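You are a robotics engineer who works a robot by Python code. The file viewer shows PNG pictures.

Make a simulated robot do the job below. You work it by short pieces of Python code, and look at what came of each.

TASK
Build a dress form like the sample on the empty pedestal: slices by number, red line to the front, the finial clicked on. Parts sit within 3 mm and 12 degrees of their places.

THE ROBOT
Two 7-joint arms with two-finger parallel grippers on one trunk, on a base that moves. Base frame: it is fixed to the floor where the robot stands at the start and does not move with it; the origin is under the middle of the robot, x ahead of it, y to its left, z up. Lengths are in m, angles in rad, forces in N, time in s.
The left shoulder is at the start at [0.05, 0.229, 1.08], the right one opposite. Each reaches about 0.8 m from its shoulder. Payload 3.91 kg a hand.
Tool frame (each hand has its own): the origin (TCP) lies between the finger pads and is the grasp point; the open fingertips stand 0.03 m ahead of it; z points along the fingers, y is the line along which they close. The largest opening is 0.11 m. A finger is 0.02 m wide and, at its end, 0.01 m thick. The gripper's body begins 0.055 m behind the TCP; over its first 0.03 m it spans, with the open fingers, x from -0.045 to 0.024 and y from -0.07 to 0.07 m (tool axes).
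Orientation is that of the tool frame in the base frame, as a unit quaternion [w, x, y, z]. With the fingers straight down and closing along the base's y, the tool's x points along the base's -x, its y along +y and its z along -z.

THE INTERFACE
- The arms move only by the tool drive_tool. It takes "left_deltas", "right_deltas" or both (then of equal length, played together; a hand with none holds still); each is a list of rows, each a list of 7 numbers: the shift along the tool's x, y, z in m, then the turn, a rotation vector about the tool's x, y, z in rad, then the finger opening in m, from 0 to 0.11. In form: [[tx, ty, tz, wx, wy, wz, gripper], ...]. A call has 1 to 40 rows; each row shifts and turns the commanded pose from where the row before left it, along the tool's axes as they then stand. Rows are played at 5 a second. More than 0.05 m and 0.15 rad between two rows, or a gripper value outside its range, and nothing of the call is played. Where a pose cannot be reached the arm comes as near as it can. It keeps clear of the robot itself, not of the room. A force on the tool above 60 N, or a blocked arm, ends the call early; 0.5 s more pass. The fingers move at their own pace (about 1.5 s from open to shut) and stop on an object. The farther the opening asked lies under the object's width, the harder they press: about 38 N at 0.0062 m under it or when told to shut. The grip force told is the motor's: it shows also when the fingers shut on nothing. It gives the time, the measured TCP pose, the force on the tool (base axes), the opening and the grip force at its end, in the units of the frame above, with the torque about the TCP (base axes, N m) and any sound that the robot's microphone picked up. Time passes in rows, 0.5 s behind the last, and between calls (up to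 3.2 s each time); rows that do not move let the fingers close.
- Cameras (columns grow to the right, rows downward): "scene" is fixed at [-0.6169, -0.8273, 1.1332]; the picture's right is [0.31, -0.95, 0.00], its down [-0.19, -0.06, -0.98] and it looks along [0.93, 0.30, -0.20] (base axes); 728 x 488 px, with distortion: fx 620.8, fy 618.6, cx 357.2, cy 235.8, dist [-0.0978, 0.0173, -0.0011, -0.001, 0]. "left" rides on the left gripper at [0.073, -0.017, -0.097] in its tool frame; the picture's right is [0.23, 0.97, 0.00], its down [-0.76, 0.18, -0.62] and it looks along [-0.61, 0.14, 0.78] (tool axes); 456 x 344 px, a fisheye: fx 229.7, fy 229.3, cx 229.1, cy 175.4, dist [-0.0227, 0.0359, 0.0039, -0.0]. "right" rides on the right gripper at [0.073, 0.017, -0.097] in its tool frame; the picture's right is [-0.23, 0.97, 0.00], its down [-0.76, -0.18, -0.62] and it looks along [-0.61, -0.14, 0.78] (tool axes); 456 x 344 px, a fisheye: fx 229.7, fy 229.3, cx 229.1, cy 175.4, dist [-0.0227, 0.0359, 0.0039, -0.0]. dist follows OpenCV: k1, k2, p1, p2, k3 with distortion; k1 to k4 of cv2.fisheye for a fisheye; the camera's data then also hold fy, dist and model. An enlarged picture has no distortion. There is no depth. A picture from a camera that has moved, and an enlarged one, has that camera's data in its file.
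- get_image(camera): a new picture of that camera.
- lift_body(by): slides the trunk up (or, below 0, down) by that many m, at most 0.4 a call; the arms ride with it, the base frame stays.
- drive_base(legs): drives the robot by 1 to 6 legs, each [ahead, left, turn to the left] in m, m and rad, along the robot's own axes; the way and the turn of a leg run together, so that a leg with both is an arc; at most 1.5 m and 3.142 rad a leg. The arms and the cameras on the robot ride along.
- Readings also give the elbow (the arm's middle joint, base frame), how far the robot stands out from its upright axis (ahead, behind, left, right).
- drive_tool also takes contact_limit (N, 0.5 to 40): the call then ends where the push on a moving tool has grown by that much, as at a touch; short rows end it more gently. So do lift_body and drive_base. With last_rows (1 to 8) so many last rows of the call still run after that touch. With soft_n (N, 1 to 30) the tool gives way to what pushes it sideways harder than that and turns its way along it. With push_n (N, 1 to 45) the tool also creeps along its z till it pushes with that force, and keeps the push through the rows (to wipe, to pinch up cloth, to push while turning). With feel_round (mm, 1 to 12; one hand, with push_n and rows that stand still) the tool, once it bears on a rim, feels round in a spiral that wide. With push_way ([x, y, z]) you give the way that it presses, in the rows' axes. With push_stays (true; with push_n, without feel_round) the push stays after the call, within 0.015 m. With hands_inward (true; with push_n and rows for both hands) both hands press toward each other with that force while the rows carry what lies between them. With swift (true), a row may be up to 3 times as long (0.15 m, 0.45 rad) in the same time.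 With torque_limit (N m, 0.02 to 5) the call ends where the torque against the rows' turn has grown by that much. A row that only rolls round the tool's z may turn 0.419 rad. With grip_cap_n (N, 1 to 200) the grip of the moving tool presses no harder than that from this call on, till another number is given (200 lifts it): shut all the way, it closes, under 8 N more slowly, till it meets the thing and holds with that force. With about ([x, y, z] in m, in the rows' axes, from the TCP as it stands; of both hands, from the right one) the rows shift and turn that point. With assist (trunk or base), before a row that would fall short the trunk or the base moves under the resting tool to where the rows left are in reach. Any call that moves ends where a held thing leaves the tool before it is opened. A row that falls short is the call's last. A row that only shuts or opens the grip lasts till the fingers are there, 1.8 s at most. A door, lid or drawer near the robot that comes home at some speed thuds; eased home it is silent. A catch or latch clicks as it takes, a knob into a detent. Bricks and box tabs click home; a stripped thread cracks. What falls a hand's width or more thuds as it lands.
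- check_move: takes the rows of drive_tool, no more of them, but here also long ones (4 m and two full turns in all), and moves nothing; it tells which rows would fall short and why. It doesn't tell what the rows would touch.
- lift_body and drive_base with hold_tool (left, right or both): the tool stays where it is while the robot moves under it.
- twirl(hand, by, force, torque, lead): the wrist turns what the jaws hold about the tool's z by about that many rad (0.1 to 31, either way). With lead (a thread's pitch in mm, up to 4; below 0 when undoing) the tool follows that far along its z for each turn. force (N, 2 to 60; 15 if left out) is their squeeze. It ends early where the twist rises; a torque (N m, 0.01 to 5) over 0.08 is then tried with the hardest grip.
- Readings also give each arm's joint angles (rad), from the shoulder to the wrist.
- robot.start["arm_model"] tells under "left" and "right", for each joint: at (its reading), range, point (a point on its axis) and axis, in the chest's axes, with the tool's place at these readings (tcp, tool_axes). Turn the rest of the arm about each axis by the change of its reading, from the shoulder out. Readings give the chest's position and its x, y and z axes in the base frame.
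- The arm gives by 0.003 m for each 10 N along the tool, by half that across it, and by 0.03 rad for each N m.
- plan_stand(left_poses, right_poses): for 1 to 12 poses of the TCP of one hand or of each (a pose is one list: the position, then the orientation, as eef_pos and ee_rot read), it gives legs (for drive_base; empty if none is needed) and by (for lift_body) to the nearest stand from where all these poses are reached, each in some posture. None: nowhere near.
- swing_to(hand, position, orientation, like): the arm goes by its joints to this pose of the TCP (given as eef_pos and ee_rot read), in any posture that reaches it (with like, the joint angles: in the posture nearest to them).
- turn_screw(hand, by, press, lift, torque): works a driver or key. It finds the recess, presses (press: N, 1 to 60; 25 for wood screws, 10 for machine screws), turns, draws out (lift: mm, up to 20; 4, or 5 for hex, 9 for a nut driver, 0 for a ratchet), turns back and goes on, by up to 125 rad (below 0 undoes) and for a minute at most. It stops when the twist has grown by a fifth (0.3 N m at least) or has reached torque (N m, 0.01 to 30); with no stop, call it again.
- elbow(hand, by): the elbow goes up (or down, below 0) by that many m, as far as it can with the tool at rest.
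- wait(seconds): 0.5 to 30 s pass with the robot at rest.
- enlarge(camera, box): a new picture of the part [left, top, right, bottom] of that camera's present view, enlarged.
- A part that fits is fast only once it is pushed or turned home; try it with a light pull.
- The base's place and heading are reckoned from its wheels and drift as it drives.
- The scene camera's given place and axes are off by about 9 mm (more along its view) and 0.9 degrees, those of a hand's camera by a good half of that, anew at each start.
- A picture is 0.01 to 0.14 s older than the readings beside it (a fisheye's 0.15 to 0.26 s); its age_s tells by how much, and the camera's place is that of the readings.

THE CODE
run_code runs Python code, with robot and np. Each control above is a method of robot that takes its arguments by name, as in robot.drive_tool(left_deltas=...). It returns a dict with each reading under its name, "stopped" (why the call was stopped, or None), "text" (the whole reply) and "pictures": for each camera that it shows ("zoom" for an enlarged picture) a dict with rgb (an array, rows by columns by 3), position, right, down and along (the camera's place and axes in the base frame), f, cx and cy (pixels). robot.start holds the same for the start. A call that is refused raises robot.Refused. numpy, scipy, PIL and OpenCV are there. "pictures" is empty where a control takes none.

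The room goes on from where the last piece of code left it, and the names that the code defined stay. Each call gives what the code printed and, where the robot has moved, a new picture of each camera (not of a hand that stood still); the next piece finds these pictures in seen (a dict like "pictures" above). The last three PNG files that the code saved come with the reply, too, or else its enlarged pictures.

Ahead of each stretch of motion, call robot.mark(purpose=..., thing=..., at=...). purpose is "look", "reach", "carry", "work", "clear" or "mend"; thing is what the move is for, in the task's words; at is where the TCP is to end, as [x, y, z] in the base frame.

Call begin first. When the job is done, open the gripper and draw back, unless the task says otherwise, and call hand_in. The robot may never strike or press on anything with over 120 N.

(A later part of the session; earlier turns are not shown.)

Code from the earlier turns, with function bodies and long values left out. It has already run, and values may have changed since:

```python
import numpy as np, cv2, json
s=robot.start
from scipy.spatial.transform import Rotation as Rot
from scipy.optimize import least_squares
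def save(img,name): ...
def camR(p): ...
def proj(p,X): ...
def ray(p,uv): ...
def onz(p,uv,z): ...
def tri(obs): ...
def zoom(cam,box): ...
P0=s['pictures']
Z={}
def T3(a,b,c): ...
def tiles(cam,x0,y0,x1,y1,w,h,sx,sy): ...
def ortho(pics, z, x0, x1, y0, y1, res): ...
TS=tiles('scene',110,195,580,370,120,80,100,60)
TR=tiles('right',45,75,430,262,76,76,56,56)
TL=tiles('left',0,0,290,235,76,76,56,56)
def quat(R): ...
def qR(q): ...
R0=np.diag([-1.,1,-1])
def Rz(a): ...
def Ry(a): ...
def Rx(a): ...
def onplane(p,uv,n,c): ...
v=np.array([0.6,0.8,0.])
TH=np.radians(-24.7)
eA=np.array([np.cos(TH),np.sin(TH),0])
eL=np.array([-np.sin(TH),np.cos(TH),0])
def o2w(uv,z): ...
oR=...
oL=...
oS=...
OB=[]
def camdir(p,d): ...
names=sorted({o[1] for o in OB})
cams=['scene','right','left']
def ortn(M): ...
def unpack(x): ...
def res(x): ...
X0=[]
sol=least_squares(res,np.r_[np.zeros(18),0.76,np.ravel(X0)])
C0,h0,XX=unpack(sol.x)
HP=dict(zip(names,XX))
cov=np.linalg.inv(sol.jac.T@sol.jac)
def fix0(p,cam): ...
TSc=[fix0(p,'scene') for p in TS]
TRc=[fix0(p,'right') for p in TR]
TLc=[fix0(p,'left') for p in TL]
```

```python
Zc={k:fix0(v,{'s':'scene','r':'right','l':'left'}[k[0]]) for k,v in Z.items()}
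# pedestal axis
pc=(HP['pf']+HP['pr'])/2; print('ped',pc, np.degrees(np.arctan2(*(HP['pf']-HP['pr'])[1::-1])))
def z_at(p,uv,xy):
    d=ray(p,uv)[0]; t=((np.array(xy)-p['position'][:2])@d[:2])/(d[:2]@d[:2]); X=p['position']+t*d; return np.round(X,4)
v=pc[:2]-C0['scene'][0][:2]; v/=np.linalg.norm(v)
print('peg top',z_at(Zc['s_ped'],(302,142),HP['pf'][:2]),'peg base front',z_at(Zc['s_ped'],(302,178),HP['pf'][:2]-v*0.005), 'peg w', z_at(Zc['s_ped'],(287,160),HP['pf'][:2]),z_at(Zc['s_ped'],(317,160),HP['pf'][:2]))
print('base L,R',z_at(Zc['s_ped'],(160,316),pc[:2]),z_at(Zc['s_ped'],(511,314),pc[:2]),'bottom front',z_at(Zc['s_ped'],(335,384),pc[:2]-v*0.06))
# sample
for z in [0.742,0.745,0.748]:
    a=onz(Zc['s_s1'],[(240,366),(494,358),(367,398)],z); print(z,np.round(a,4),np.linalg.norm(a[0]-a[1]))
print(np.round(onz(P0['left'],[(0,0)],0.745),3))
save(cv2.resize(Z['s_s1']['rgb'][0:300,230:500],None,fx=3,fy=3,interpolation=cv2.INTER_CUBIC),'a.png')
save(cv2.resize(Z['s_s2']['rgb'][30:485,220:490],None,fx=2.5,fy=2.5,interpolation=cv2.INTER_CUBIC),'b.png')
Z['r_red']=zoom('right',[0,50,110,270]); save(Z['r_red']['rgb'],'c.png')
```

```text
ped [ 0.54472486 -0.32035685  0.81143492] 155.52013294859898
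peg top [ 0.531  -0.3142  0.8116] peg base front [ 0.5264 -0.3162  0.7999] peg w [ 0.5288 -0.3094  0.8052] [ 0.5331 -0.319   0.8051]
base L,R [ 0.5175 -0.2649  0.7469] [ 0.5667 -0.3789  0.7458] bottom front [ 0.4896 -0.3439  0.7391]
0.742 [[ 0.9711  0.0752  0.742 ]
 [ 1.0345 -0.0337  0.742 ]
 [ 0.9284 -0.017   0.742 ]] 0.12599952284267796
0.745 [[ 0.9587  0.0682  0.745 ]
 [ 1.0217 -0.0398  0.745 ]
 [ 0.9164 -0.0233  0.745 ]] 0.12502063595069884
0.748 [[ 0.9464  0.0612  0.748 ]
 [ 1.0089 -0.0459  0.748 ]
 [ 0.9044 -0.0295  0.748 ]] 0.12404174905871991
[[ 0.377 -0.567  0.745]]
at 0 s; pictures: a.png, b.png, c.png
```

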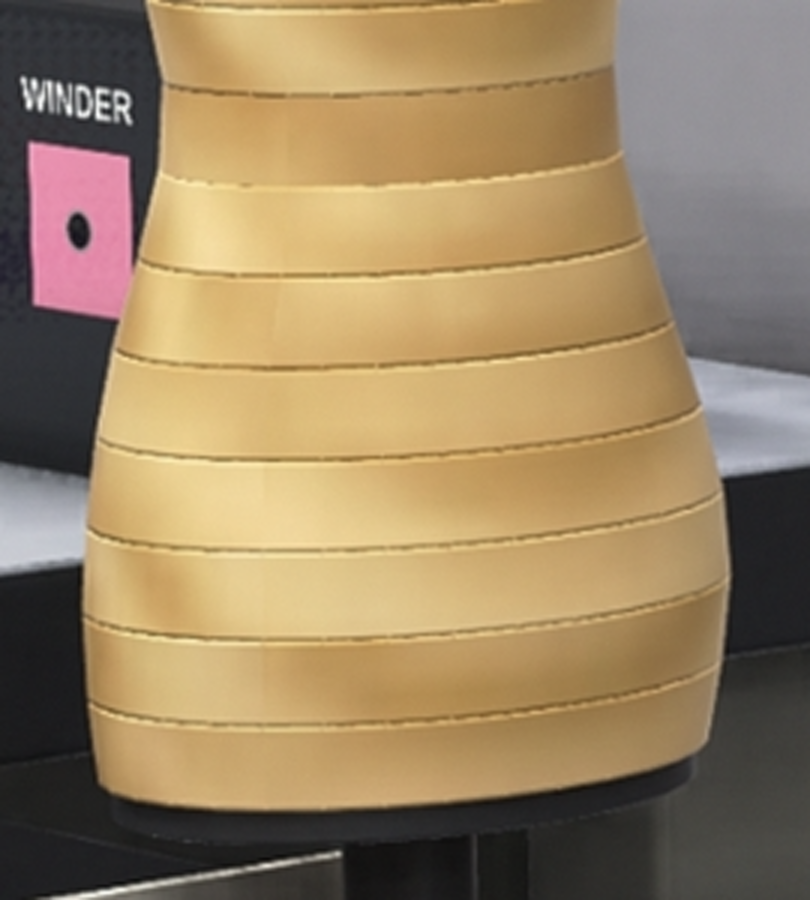

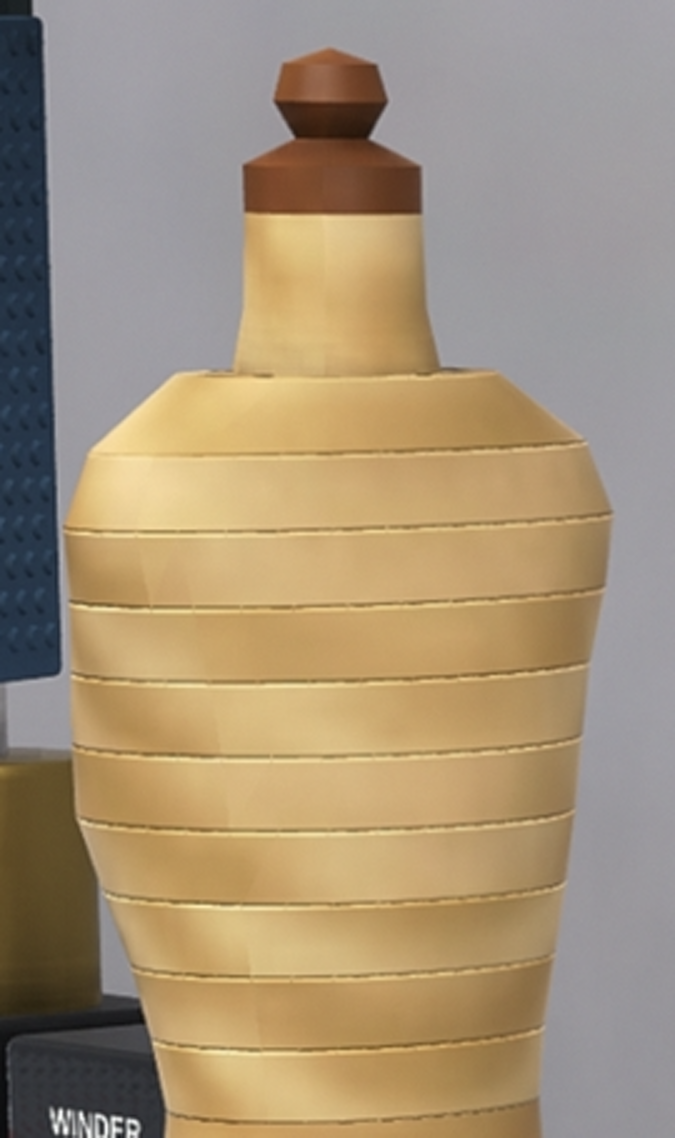

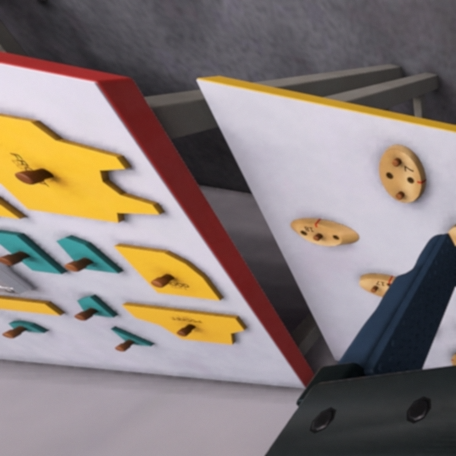

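```python
sc=np.array([0.990,0.014]); vs=sc-C0['scene'][0][:2]; vs/=np.linalg.norm(vs)
for v_ in [808,724,638,548,458,368,276,184,94,6]:
    print(z_at(Zc['s_s1'],(230+400/3,v_/3),sc-vs*0.04)[2],end=' ')
print()
for v_ in [1124,1050,976,903,829,755,681,607,530,455,378]:
    print(z_at(Zc['s_s2'],(220+330/2.5,30+v_/2.5),sc-vs*0.04)[2],end=' ')
print()
for uv in [(234,372),(441,372),(245,213),(420,213),(245,166),(297,137),(368,137),(275,100),(388,100),(283,63),(376,63),(330,47)]:
    print(uv,z_at(Zc['s_s2'],(220+uv[0]/2.5,30+uv[1]/2.5),sc))
Zc['r_red']=fix0(Z['r_red'],'right')
print('red corner',tri([(Zc['s_r'],(353,398)),(Zc['r_red'],(97,81))]))
print('yellow corner',tri([(fix0(P0['scene'],'scene'),(519,392)),(Zc['r_red'],(197,79))]))
TH=np.radians(-24.5); eA=np.array([np.cos(TH),np.sin(TH),0]); eL=np.array([-np.sin(TH),np.cos(TH),0])
def AL(X): X=np.array(X); return np.round([X[:2]@eA[:2],X[:2]@eL[:2]],3)
ps=fix0(P0['scene'],'scene')
for uv in [(122,250),(519,392),(300,218)]: X=onz(ps,uv,0.739)[0]; print(uv,np.round(X,3),AL(X))
print('ped',AL(pc),'sample',AL(sc))
save(ortho(TLc,h0,0.3,1.1,-0.8,0.3,0.001),'oL.png')
save(ortho(TRc,h0,0.25,0.95,-0.9,0.0,0.001),'oR.png')
```

```text
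0.7993 0.8131 0.8271 0.8417 0.8563 0.8708 0.8856 0.9003 0.9147 0.9287 
0.9143 0.9285 0.9427 0.9567 0.9708 0.9849 0.9989 1.0128 1.0273 1.0414 1.0557 
(234, 372) [0.9807 0.0313 1.0552]
(441, 372) [ 0.999  -0.0038  1.0554]
(245, 213) [0.9821 0.0288 1.0853]
(420, 213) [ 9.9750e-01 -7.0000e-04  1.0856e+00]
(245, 166) [0.9822 0.0286 1.0942]
(297, 137) [0.987  0.0198 1.0997]
(368, 137) [0.9932 0.0078 1.0999]
(275, 100) [0.9851 0.0233 1.1067]
(388, 100) [0.995  0.0043 1.1069]
(283, 63) [0.9859 0.0218 1.1136]
(376, 63) [0.994  0.0062 1.1138]
(330, 47) [0.9901 0.0139 1.1167]
red corner (array([ 0.18185515, -0.8095654 ,  0.81820195]), [np.float64(0.0009441170958248525), np.float64(0.0009441170958247103)])
yellow corner (array([ 0.19149853, -0.78983426,  0.7367824 ]), [np.float64(0.00048616828279078773), np.float64(0.00048616828279091735)])
(122, 250) [0.662 0.252 0.739] [0.498 0.504]
(519, 392) [ 0.188 -0.79   0.739] [ 0.499 -0.641]
(300, 218) [ 1.241 -0.002  0.739] [1.13  0.513]
ped [ 0.629 -0.066] sample [0.895 0.423]
at 0 s; pictures: oL.png, oR.png
```

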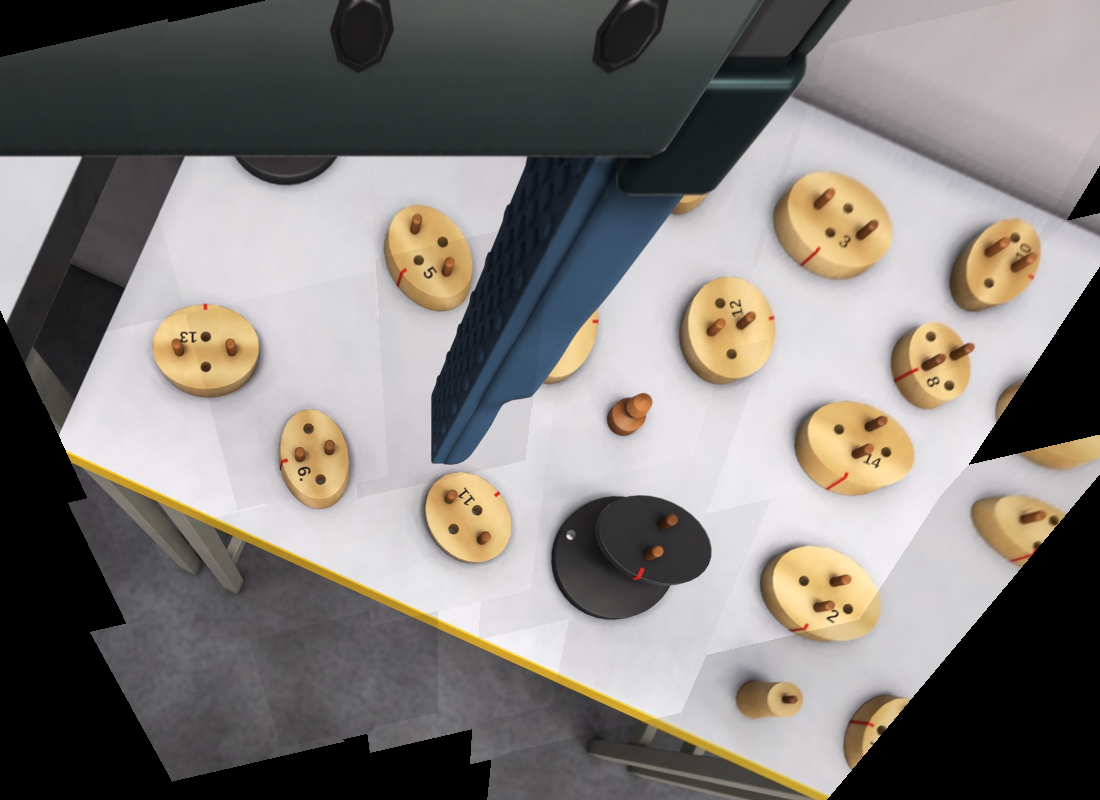

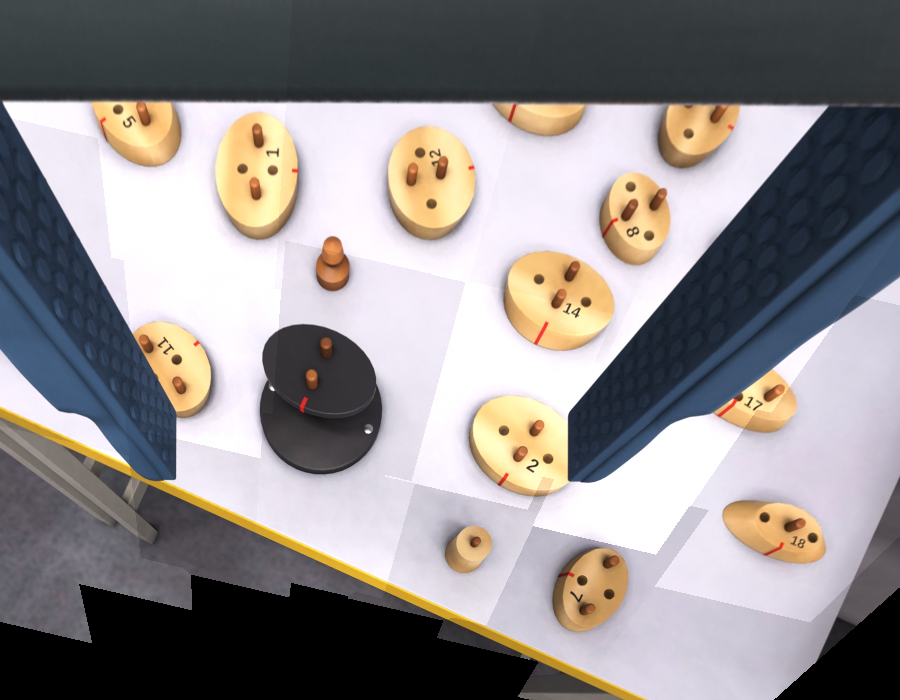

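```python
SL={1:(0.780,-0.2575,-94),2:(0.5053,-0.526,147),3:(0.8796,-0.539,144.6),4:(0.685,-0.770,-32),5:(0.849,-0.1305,126),6:(0.6458,-0.0141,103.4),7:(0.363,-0.595,64.5),8:(0.739,-0.6396,110.5),9:(1.0855,-0.113,146.6),10:(0.8397,-0.7017,-119),11:(0.5808,-0.1647,-49.4),12:(0.7714,-0.4257,-77.8),13:(0.748,0.095,0),14:(0.6595,-0.562,154),15:(1.0144,-0.2675,-120.3),16:(0.9565,-0.4025,-110.5),17:(0.567,-0.746,149.4),18:(0.4227,-0.7887,156),19:(0.403,-0.467,155.5),20:(0.6873,-0.3326,155.5)}
for k,v in SL.items(): print(k,AL(v),round((155.5-v[2]+180)%360-180,1))
AM=s['arm_model']
def rotm(a,t):
    K=np.array([[0,-a[2],a[1]],[a[2],0,-a[0]],[-a[1],a[0],0]]); return np.eye(3)+np.sin(t)*K+(1-np.cos(t))*K@K
AMx={h:dict(at=np.array(m['at']),rng=np.array(m['range']),pt=np.array(m['point']),ax=np.array(m['axis'])/np.linalg.norm(m['axis'],axis=1)[:,None],tcp=np.array(m['tcp']),R=ortn(np.array(m['tool_axes']).T)) for h,m in AM.items()}
def fk(h,q):
    m=AMx[h]; R=np.eye(3); t=np.zeros(3); pts=[];axs=[]
    for i in range(7):
        p=R@m['pt'][i]+t; a=R@m['ax'][i]; pts.append(p); axs.append(a)
        Ri=rotm(a,q[i]-m['at'][i]); R=Ri@R; t=Ri@(t-p)+p
    return R@m['tcp']+t,R@m['R'],np.array(pts),np.array(axs)
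for h in AM:
    for q in [np.zeros(7),[0,0,0,1.57,0,0,0]]:
        p,R,pts,axs=fk(h,q); print(h,np.round(p,3),np.round(R,2).tolist(),np.round(pts,3).tolist())
def rows_between(p0,Ra,p1,Rb,g):
    return list(Ra.T@(p1-p0))+list(Rot.from_matrix(Ra.T@Rb).as_rotvec())+[g]
pR=np.array(s['right_eef_pos']); RR=qR(s['right_ee_rot'])
r=robot.check_move(right_deltas=[[float(a) for a in rows_between(pR,RR,np.array([0.26,-0.15,0.83]),Rz(np.radians(60))@R0,0.1)]])
print(r)
r=robot.check_move(right_deltas=[[float(a) for a in rows_between(pR,RR,np.array([0.7,-0.25,0.77]),Rz(np.radians(60))@R0,0.1)]])
print(r)
```

```text
1 [0.817 0.089] -110.5
2 [ 0.678 -0.269] 8.5
3 [ 1.024 -0.126] 10.9
4 [ 0.943 -0.417] -172.5
5 [0.827 0.233] 29.5
6 [0.594 0.255] 52.1
7 [ 0.577 -0.391] 91.0
8 [ 0.938 -0.276] 45.0
9 [1.035 0.347] 8.9
10 [ 1.055 -0.29 ] -85.5
11 [0.597 0.091] -155.1
12 [ 0.878 -0.067] -126.7
13 [0.641 0.397] 155.5
14 [ 0.833 -0.238] 1.5
15 [1.034 0.177] -84.2
16 [1.037 0.03 ] -94.0
17 [ 0.825 -0.444] 6.1
18 [ 0.712 -0.542] -0.5
19 [ 0.56  -0.258] 0.0
20 [ 0.763 -0.018] 0.0
left [ 0.05   0.229 -0.8  ] [[-1.0, 0.0, 0.0], [0.0, 1.0, -0.0], [-0.0, -0.0, -1.0]] [[0.05, 0.165, 0.0], [0.05, 0.229, 0.0], [0.05, 0.229, -0.093], [0.07, 0.229, -0.31], [0.05, 0.229, -0.406], [0.05, 0.229, -0.61], [0.05, 0.229, -0.665]]
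left [ 0.56   0.229 -0.33 ] [[-0.0, 0.0, 1.0], [0.0, 1.0, -0.0], [-1.0, 0.0, -0.0]] [[0.05, 0.165, 0.0], [0.05, 0.229, 0.0], [0.05, 0.229, -0.093], [0.07, 0.229, -0.31], [0.166, 0.229, -0.33], [0.37, 0.229, -0.33], [0.425, 0.229, -0.33]]
right [ 0.05  -0.229 -0.8  ] [[-1.0, 0.0, -0.0], [0.0, 1.0, -0.0], [0.0, -0.0, -1.0]] [[0.05, -0.165, 0.0], [0.05, -0.229, 0.0], [0.05, -0.229, -0.093], [0.07, -0.229, -0.31], [0.05, -0.229, -0.406], [0.05, -0.229, -0.61], [0.05, -0.229, -0.665]]
right [ 0.56  -0.229 -0.33 ] [[-0.0, 0.0, 1.0], [-0.0, 1.0, -0.0], [-1.0, -0.0, -0.0]] [[0.05, -0.165, 0.0], [0.05, -0.229, 0.0], [0.05, -0.229, -0.093], [0.07, -0.229, -0.31], [0.166, -0.229, -0.33], [0.37, -0.229, -0.33], [0.425, -0.229, -0.33]]
{'stopped': None, 'text': 'every row is in reach', 'every row is in reach': '', 'pictures': {}}
{'stopped': None, 'text': 'right hand would fall short: row 1 (row 1: joint 1, 7 at its end (1 is at the shoulder); short by 0.263 m and 0.559 rad; no clear posture reaches the last pose from here; it does with the base 0.1 m ahead and 0.0 to the left; with assist the robot looks for a place from which the rows are in reach)', 'right hand would fall short': 'row 1 (row 1: joint 1, 7 at its end (1 is at the shoulder); short by 0.263 m and 0.559 rad; no clear posture reaches the last pose from here; it does with the base 0.1 m ahead and 0.0 to the left; with assist the robot looks for a place from which the rows are in reach)', 'pictures': {}}
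at 0 s; pictures: scene
```

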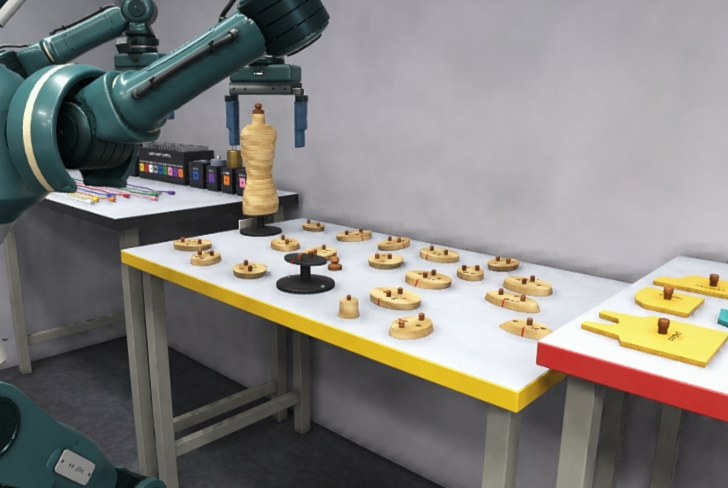

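```python
F={}
F['rl']=zoom('right',[105,135,181,211]); F['rr']=zoom('right',[310,95,386,171])
F['ll']=zoom('left',[100,100,176,176]); F['lr']=zoom('left',[285,135,361,211])
def toolpose(r,h): return np.array(r[h+'_eef_pos']),qR(r[h+'_ee_rot'])
ims=[]
for k,h,sg in [('rl','right',-1),('rr','right',1),('ll','left',-1),('lr','left',1)]:
    p=F[k]; t,R=toolpose(s,h); im=cv2.resize(p['rgb'],None,fx=1.5,fy=1.5,interpolation=cv2.INTER_CUBIC)
    pts=np.array([[x,sg*y,0.03] for x in (-0.01,0.01) for y in (0.055,0.065)])
    uv=proj(p,pts@R.T+t)*1.5+0.25
    for u in uv: cv2.circle(im,tuple(int(a) for a in u),3,(255,0,0),-1)
    print(k,np.round(uv).tolist(),p['f'])
    ims.append(im)
save(np.vstack([np.hstack(ims[:2]),np.hstack(ims[2:])]),'a.png')
Z['s_f']=zoom('scene',[210,60,331,160]); save(Z['s_f']['rgb'],'b.png')
for q4 in [0.035,0.13,0.5,0.7,2.3,2.513]:
    p,R,pts,axs=fk('left',[0,0,0,q4,0,0,0]); print(q4,np.linalg.norm(pts[5]-pts[1]))
```

```text
rl [[497.0, 332.0], [398.0, 351.0], [398.0, 153.0], [293.0, 175.0]] 1148.4
rr [[18.0, 447.0], [118.0, 427.0], [18.0, 267.0], [128.0, 244.0]] 930.0
ll [[435.0, 405.0], [319.0, 382.0], [433.0, 195.0], [306.0, 168.0]] 1073.0
lr [[120.0, 338.0], [216.0, 357.0], [215.0, 163.0], [319.0, 185.0]] 1113.9
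0.035 0.6105553575284232
0.13 0.6112573517204186
0.5 0.6008792418695375
0.7 0.5866825689835338
2.3 0.2857812419870097
2.513 0.2267725486457098
at 0 s; pictures: a.png, b.png
```

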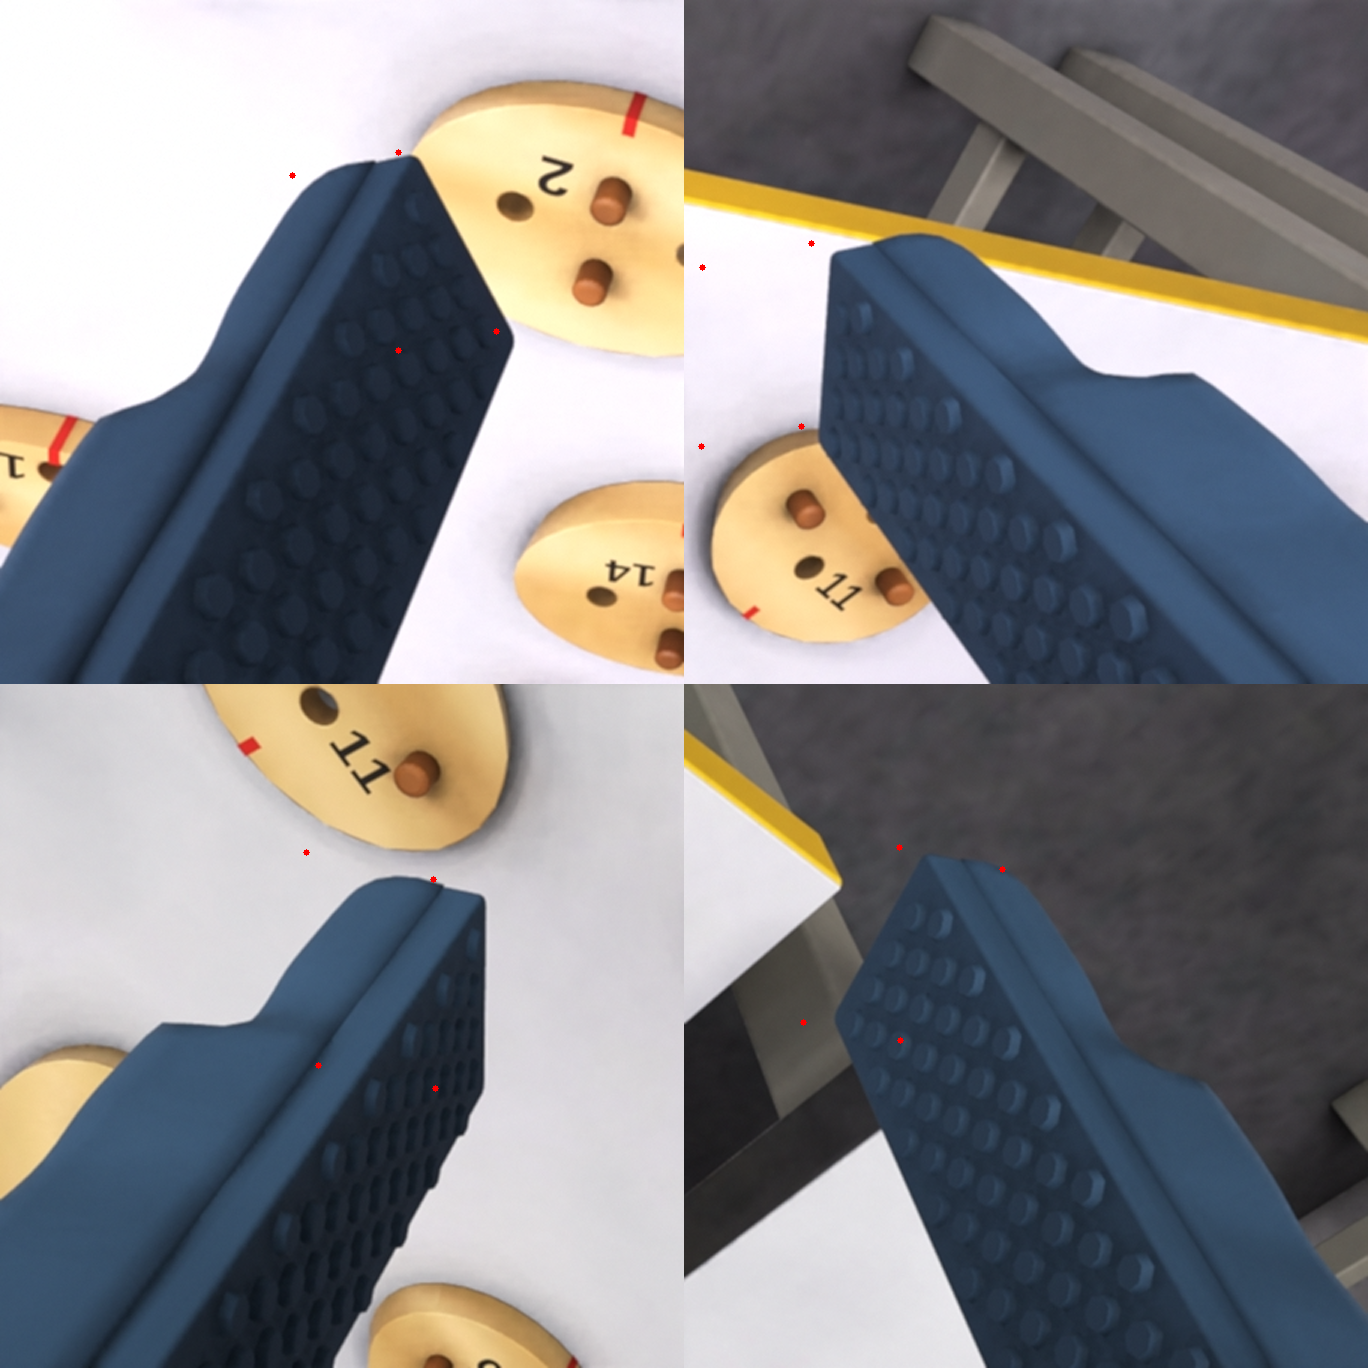

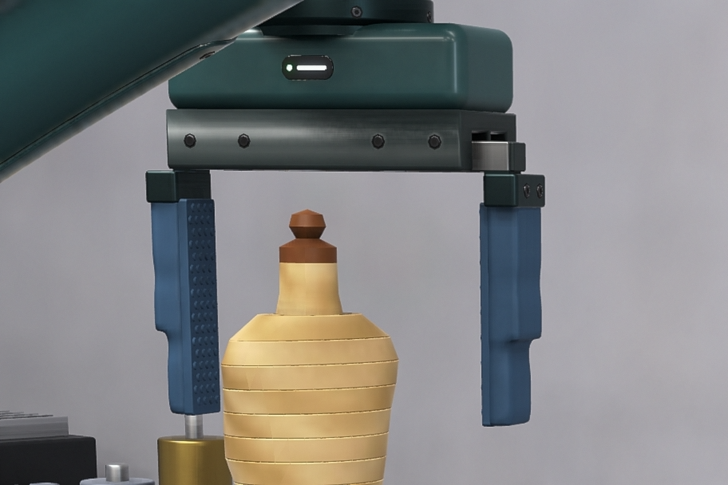

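```python
def darkblobs(cam,centers):
    out=[];ims=[]
    for c in centers:
        p=zoom(cam,[c[0]-20,c[1]-20,c[0]+20,c[1]+20]); out.append(p); ims.append(cv2.resize(np.clip(p['rgb']*1.8,0,255).astype(np.uint8),(342,342)))
    return out,np.hstack(ims)
SR,a=darkblobs('right',[(82,273),(135,277),(339,255),(414,235)])
SLf,b=darkblobs('left',[(99,221),(170,237),(332,254),(377,255)])
save(np.vstack([a,b]),'a.png')
Z['s_f1']=zoom('scene',[215,110,275,150]); Z['s_f2']=zoom('scene',[270,115,330,155])
save(np.hstack([Z['s_f1']['rgb'],Z['s_f2']['rgb']]),'b.png')
```

```text
at 0 s; pictures: a.png, b.png
```

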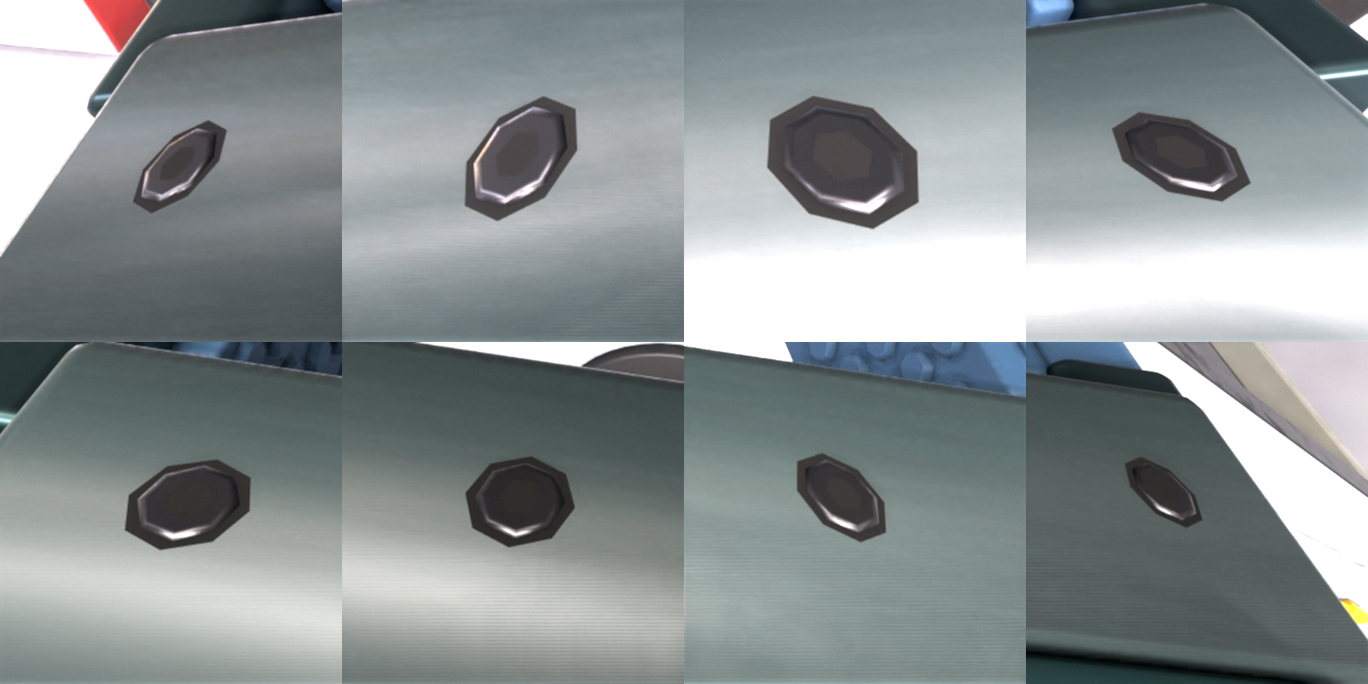

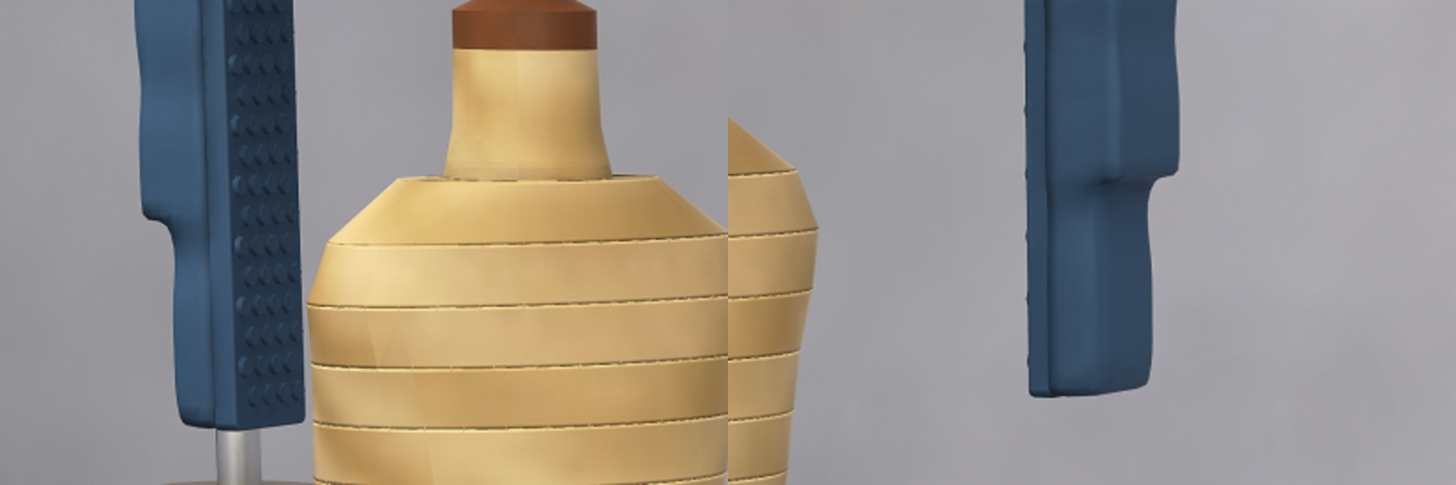

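```python
def cdir(p,uv): return camdir(p,ray(p,uv)[0])
GO=[] # cam, hand, feature, dir
def up(uv,k): return ((uv[0]+0.5)/k-0.5,(uv[1]+0.5)/k-0.5)
for i,uv in enumerate([(180,166.5),(179.5,158.5),(159,162),(155.5,156.5)]): GO.append(('right','right',('s',i),cdir(SR[i],up(uv,0.75))))
for i,uv in enumerate([(188,162),(178,160),(157.5,155.5),(137.5,150)]): GO.append(('left','left',('s',i),cdir(SLf[i],up(uv,0.75))))
for i,uv in enumerate([(435,142),(378,141),(244,141),(189,141)]): GO.append(('scene','right',('s',i),cdir(Z['s_f'],uv)))
for k,h,sg,a,b in [('rl','right',-1,(417,154),(515,341)),('rr','right',1,(148,254),(135,442)),('ll','left',-1,(485,211),(484,405)),('lr','left',1,(242,169),(151,333))]:
    GO.append((h,h,('f',1,sg),cdir(F[k],up(a,1.5)))); GO.append((h,h,('f',-1,sg),cdir(F[k],up(b,1.5))))
GO+= [('scene','right',('f',1,1),cdir(Z['s_f1'],(237,429))),('scene','right',('f',-1,1),cdir(Z['s_f1'],(305,423))),('scene','right',('f',1,-1),cdir(Z['s_f2'],(302,396)))]
TP0={h:toolpose(s,h) for h in ['left','right']}
def gfeat(f,g):
    if f[0]=='s': return np.array([g[0],[-g[2],-g[1],g[1],g[2]][f[1]],g[3]])
    return np.array([f[1]*g[4],f[2]*(0.055+g[5]),g[6]])
nx=len(sol.x)
def res2(x):
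    C,h,X=unpack(x[:nx]); g=x[nx:nx+7]; dt=x[nx+7:].reshape(2,6); r=list(res(x[:nx]))
    # looser priors on the mounts
    r=r[:-18]
    for i,c in enumerate(cams):
        k=1 if c=='scene' else 0.6
        dc=camR(P0[c])@x[6*i:6*i+3]
        r+=list(dc/(np.array([0.007,0.007,0.016])*k))+list(x[6*i+3:6*i+6]/(0.010*k))
    for c,hd,f,d in GO:
        j=['right','left'].index(hd); t,R=TP0[hd]
        Xw=t+dt[j,:3]+Rot.from_rotvec(dt[j,3:]).as_matrix()@R@gfeat(f,g)
        y=C[c][1]@(Xw-C[c][0]); y/=np.linalg.norm(y)
        r+=list((y-d)/(0.0003 if c=='scene' else 0.0012))
    r+=[(g[5]-0.0005)/0.0006,(g[6]-0.03)/0.0005,(g[4]-0.0095)/0.001]
    r+=list(dt[:,:3].ravel()/0.0003)+list(dt[:,3:].ravel()/0.001)
    return np.array(r)
sol2=least_squares(res2,np.r_[sol.x,0.02,0.026,0.052,-0.065,0.0095,0.0005,0.03,np.zeros(12)],x_scale=0.001)
C1,h1,XX=unpack(sol2.x[:nx]); print(sol2.cost,h1); print(np.round(sol2.x[:18].reshape(3,6),4)); print(np.round(sol2.x[nx:nx+7],4)); print(np.round(sol2.x[nx+7:],4))
cov=np.linalg.inv(sol2.jac.T@sol2.jac); print('sd',np.round(np.sqrt(np.diag(cov))[:19],4))
print(np.round(sol2.fun[-15-3*len(GO):-15].reshape(-1,3),1).tolist())
HP1=dict(zip(names,XX))
for n in names:
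    if n[-1]=='a' and n[:-1]+'b' in HP: print(n,round(np.linalg.norm(HP1[n]-HP1[n[:-1]+'b']),4),np.round(HP1[n]-HP[n],4))
print(HP1['pf'],HP1['pr'])
```

```text
18.224314619315457 0.7539024462856713
[[ 0.0104  0.0018 -0.0073 -0.0136  0.01    0.0112]
 [ 0.0039 -0.0068 -0.0091 -0.0059  0.0001  0.0036]
 [-0.002  -0.0044  0.0041  0.0031 -0.0003 -0.0006]]
[ 0.0233  0.0253  0.0461 -0.0643  0.0097  0.001   0.0299]
[-0.      0.0001  0.     -0.0007 -0.0003 -0.0004  0.     -0.      0.
  0.0002  0.0003  0.0004]
sd [0.003  0.0017 0.001  0.0006 0.0009 0.0014 0.0004 0.0003 0.0007 0.0009
 0.0014 0.0012 0.0004 0.0003 0.0007 0.0009 0.0018 0.0011 0.001 ]
[[0.1, 0.1, -0.0], [-0.1, -0.0, -0.0], [-0.0, 0.1, -0.0], [-0.1, -0.0, 0.1], [-0.2, -0.1, -0.1], [0.4, -0.3, 0.2], [0.1, 0.1, -0.1], [0.1, 0.3, -0.2], [0.3, -0.0, 0.0], [0.6, 0.7, 0.2], [-0.1, -0.1, -0.1], [0.7, -0.5, 0.0], [-0.1, 0.5, 0.0], [0.5, -0.6, 0.1], [0.0, -0.5, -0.2], [0.2, -0.0, -0.1], [0.1, -0.0, 0.0], [-0.3, 0.2, -0.1], [-0.3, 0.2, 0.1], [-0.5, -0.1, 0.2], [-0.3, 0.4, 0.0], [-0.3, -0.7, -0.2], [-0.3, -0.0, -0.0]]
h10a 0.0512 [-0.0012 -0.0001  0.0001]
h11a 0.0301 [-0.0006 -0.0045  0.0001]
h12a 0.0523 [-0.0016 -0.0022  0.0001]
h13a 0.03 [-0.002  -0.0057  0.0001]
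h14a 0.0518 [-0.0004 -0.0016  0.0001]
h15a 0.0305 [-0.0043 -0.0029  0.0001]
h17a 0.0299 [ 0.0007 -0.0003  0.0001]
h1a 0.0298 [-0.0019 -0.0036  0.0001]
h2a 0.0528 [ 0.0006 -0.002   0.0001]
h3a 0.0305 [-0.0019 -0.0012  0.0001]
h5a 0.0299 [-0.0023 -0.0042  0.0001]
h6a 0.0522 [-0.0014 -0.0053  0.0001]
h7a 0.0306 [ 0.002  -0.0017  0.0001]
h8a 0.0526 [-0.001  -0.0006  0.0001]
[ 0.53094647 -0.31765387  0.81117059] [ 0.55841324 -0.33008111  0.8111675 ]
at 0 s; pictures: none, as the robot has not moved
```

```python
ZT=0.7397; TK=0.01422; ZP=0.7997; PH=0.0115; TIP=0.0025
# mount corrections in camera axes
MC={}
for j,h in enumerate(['right','left']):
    t,R=TP0[h]; dt=sol2.x[nx+7:].reshape(2,6)[j]; Rd=Rot.from_rotvec(dt[3:]).as_matrix()
    pos=t+Rd.T@(C1[h][0]-t-dt[:3]); Rc=C1[h][1]@Rd
    Rn=ortn(camR(P0[h])); MC[h]=(Rn@(pos-P0[h]['position']), Rc@Rn.T)
def fixh(p,h):
    q=dict(p); Rn=ortn(camR(p)); q['position']=p['position']+Rn.T@MC[h][0]; q['right'],q['down'],q['along']=MC[h][1]@Rn; return q
def fixs(p):
    q=dict(p); q['position']=C1['scene'][0]; q['right'],q['down'],q['along']=C1['scene'][1]; return q
# move the map into the refined frame
A_=np.array([HP[n][:2] for n in names]); B_=np.array([HP1[n][:2] for n in names])
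Mfit=np.linalg.lstsq(np.c_[A_,np.ones(len(A_))],B_,rcond=None)[0]
MAP={k:np.r_[np.r_[v[:2],1]@Mfit,np.radians(v[2])+0.002] for k,v in SL.items()}
pc=(HP1['pf']+HP1['pr'])/2; MAP[0]=np.r_[pc[:2],np.arctan2(*(HP1['pf']-HP1['pr'])[1::-1])]
SAMPLE=np.r_[sc,1]@Mfit
print(MAP[0],np.degrees(MAP[0][2]),AL(MAP[0]),AL(SAMPLE))
def T2B(a,l): return (a*eA+l*eL)[:2]
def smooth(u): u=np.clip(u,0,1); return u*u*(3-2*u)
def curve(pts,rad):
    pts=[np.array(p,float) for p in pts]; out=[pts[0]]
    if np.isscalar(rad): rad=[rad]*(len(pts)-2)
    for i in range(1,len(pts)-1):
        a,b,c=pts[i-1],pts[i],pts[i+1]; la,lc=np.linalg.norm(b-a),np.linalg.norm(c-b)
        if la<1e-6 or lc<1e-6: continue
        ra=min(rad[i-1],la*(0.85 if i==1 else 0.5)); rc=min(rad[i-1]*1.5,lc*(0.85 if i==len(pts)-2 else 0.5))
        p0=b+(a-b)/la*ra; p2=b+(c-b)/lc*rc
        for u in np.linspace(0,1,25): out.append((1-u)**2*p0+2*u*(1-u)*b+u*u*p2)
    out.append(pts[-1]); out=np.array(out)
    d=np.r_[0,np.cumsum(np.linalg.norm(np.diff(out,axis=0),axis=1))]+np.arange(len(out))*1e-9
    ss=np.linspace(0,d[-1],400)
    return np.c_[[np.interp(ss,d,out[:,k]) for k in range(3)]].T,ss
def plan(p0,y0,wps,y1,rad=0.04,ya=0.0,yb=0.0,v=0.04,w=0.135,acc=3.0):
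    P,ss=curve([p0]+list(wps),rad); S=ss[-1]
    u=np.clip((ss-ya)/max(S-ya-yb,1e-6),0,1); u=0.6*u+0.4*smooth(u)
    Y=y0+(y1-y0)*u
    dm=np.maximum(np.diff(ss)/v,np.abs(np.diff(Y))/w); m=np.r_[0,np.cumsum(dm)]; M=m[-1]
    if M>=acc: Tt=M+acc; ta=acc
    else: ta=np.sqrt(M*acc); Tt=2*ta
    N=max(int(np.ceil(Tt)),1); t=np.arange(1,N+1)*Tt/N; vp=ta/acc
    mm=np.where(t<ta,0.5*t*t/acc,np.where(t>Tt-ta,M-0.5*(Tt-t)**2/acc,0.5*ta*vp+(t-ta)*vp))
    return np.c_[[np.interp(mm,m,P[:,k]) for k in range(3)]].T,np.interp(mm,m,Y),np.interp(mm,m,ss)
def yawof(R): M=R@R0.T; return np.arctan2(M[1,0]-M[0,1],M[0,0]+M[1,1])
def torows(p0,Ra,P,Y,G,Rend=None):
    rows=[]; N=len(P); y0=yawof(Ra); e0=Rot.from_matrix((Rz(y0)@R0).T@Ra).as_rotvec(); e1=np.zeros(3) if Rend is None else np.array(Rend)
    for i in range(N):
        f=min(1,(i+1)/min(N,4)); Rb=Rz(Y[i])@R0@Rot.from_rotvec(e0*(1-f)+e1*f).as_matrix()
        rows.append([float(a) for a in rows_between(p0,Ra,P[i],Rb,G[i])]); p0,Ra=P[i],Rb
    return rows
def stand(a,l,hd): return np.r_[T2B(a,l),TH+np.radians(hd)]
def rel(st,p): return np.r_[(Rz(-st[2])@np.r_[p[0]-st[0],p[1]-st[1],0])[:2],p[2]]
YP=MAP[0][2]-np.pi-np.pi/2     # tool yaw for placing
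def ypick(n,d=None):
    dd=(MAP[0][2]-MAP[n][2]+np.pi)%(2*np.pi)-np.pi if d is None else np.radians(d)
    return YP-dd
ZG=ZT+TIP+0.03
def zplace(n): return ZP+(n-1)*TK+TIP+0.03
def vcheck(h,st,seq):
    p,R=TP0[h]; y=0; rows=[]
    for P,Y in seq:
        P=rel(st,P); Y=Y-st[2]; k=int(abs(Y-y)/2.5)+1; pa=p.copy(); ya=y
        for j in range(1,k+1):
            Pj=pa+(P-pa)*j/k; Rb=Rz(ya+(Y-ya)*j/k)@R0
            rows.append([float(a) for a in rows_between(p,R,Pj,Rb,0.1)]); p,R=Pj,Rb
        y=Y
    return robot.check_move(**{h+'_deltas':rows})['text']
def cyc(n,d=None,via=[]):
    m=MAP[n]; y=ypick(n,d); q=MAP[0]
    return [([m[0],m[1],ZG+0.05],y),([m[0],m[1],ZG],y),([m[0],m[1],ZG+0.04],y)]+via+[([q[0],q[1],zplace(n)+0.025],YP),([q[0],q[1],zplace(n)],YP),([q[0],q[1],zplace(n)+0.04],YP)]
R1=stand(0.335,-0.05,18.5); print(R1)
print(vcheck('right',R1,cyc(2,via=[(np.r_[T2B(0.70,-0.17),0.86],YP)])+cyc(3)))
print(vcheck('right',R1,[(np.r_[T2B(0.70,-0.17),0.86],YP)]+cyc(4,187.5)))
print(vcheck('left',R1,cyc(1)+cyc(5)))
print(vcheck('left',R1,cyc(6)))
```

```text
[ 0.54467985 -0.32386749  2.71670625] 155.655802452862 [ 0.63  -0.069] [0.893 0.417]
[ 0.28410236 -0.1844203  -0.10471976]
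every row is in reach
every row is in reach
every row is in reach
every row is in reach
at 0 s; pictures: scene
```

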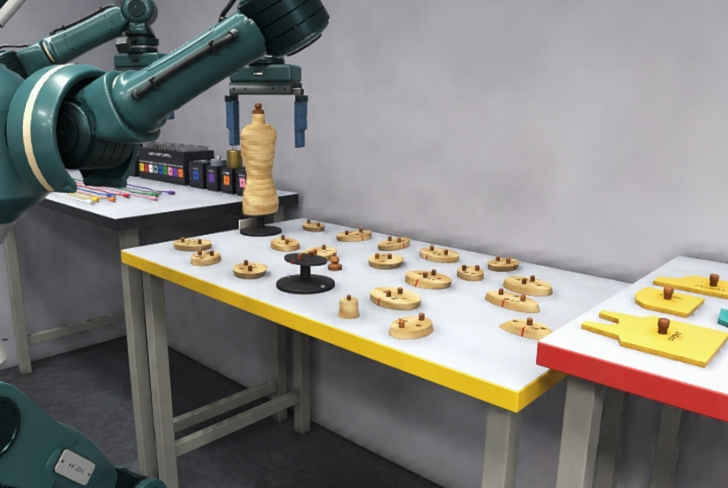

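```python
ST=dict(s)   # latest readings
def upd(r):
    ST.update({k:v for k,v in r.items() if k!='pictures'}); return r
def leg_to(st):
    x,y,th=ST['robot x, y, heading']; d=(Rz(-th)@np.r_[st[0]-x,st[1]-y,0])[:2]; t=st[2]-th
    V=np.eye(2) if abs(t)<1e-6 else np.array([[np.sin(t),-(1-np.cos(t))],[1-np.cos(t),np.sin(t)]])/t
    a=np.linalg.solve(V,d); return [float(a[0]),float(a[1]),float(t)]
lg=leg_to(R1); print(lg)
robot.mark(purpose='reach',thing='slice 1',at=[float(MAP[1][0]),float(MAP[1][1]),float(ZG)])
r=upd(robot.drive_base(legs=[lg])); print(r['text'])
```

```text
[0.29336024028169094, -0.17017215319707962, -0.10671975511965975]
t: 2.5
left_eef_pos: [0.7739, -0.2227, 1.1145]
left_ee_rot: [0.0, 0.047, 0.999, 0.001]
left_ft_force: [-0.7, -0.1, -0.1]
left_wrist_torque: [-0.04, -0.03, -0.02]
left_grip_width: 0.1098
left_finger_force: 0.1
left_joint angles: [1.855, 0.11, -1.239, 1.155, 1.702, -2.011, 1.126]
left_elbow: [0.6617, 0.0233, 1.174]
right_eef_pos: [0.5914, -0.5644, 1.0769]
right_ee_rot: [0.0, 0.05, 0.999, 0.0]
right_ft_force: [0.2, 0.7, -0.4]
right_wrist_torque: [-0.01, 0.02, -0.03]
right_grip_width: 0.11
right_finger_force: 0.0
right_joint angles: [-0.065, 2.035, 0.452, 2.019, -0.99, 1.676, -2.538]
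right_elbow: [0.3267, -0.692, 1.2224]
trunk travel left (down, up): [-0.3, 0.203]
robot x, y, heading: [0.297, -0.1853, -0.097]
stands out: [0.526, 0.295, 0.315, 0.576]
chest position: [0.2937, -0.1872, 1.0803]
chest axes: [[0.9954, -0.0963, -0.0002], [0.0963, 0.9954, 0.0001], [0.0002, -0.0001, 1.0]]
at 2 s; pictures: scene, right, left
```

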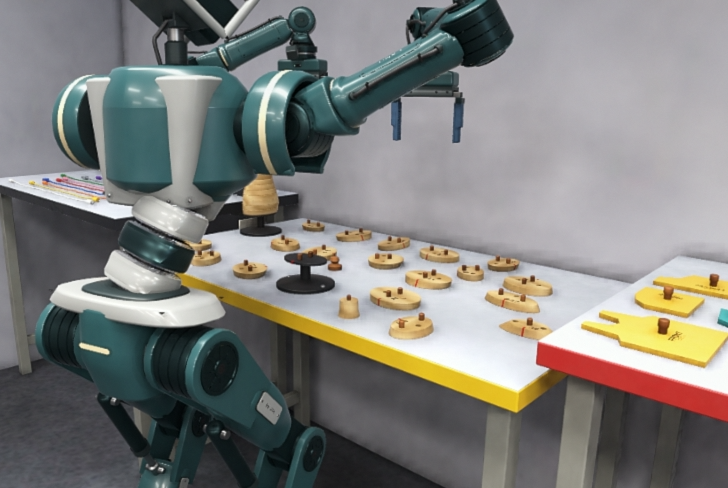

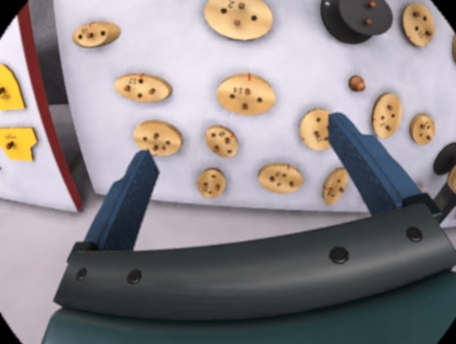

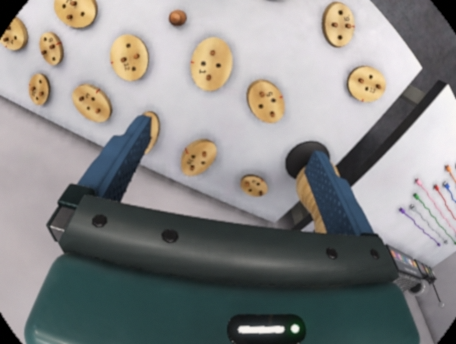

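```python
Z['s_hip']=fixs(zoom('scene',[20,200,300,430])); save(Z['s_hip']['rgb'],'a.png')
TR1=[fixh(p,'right') for p in tiles('right',65,0,456,215,76,76,56,56)]
TL1=[fixh(p,'left') for p in tiles('left',0,0,400,215,76,76,56,56)]
save(ortho(TR1,0.7539,0.3,1.2,-0.9,0.3,0.001),'oR.png')
save(ortho(TL1,0.7539,0.3,1.2,-0.9,0.3,0.001),'oL.png')
```

```text
at 2 s; pictures: a.png, oR.png, oL.png
```

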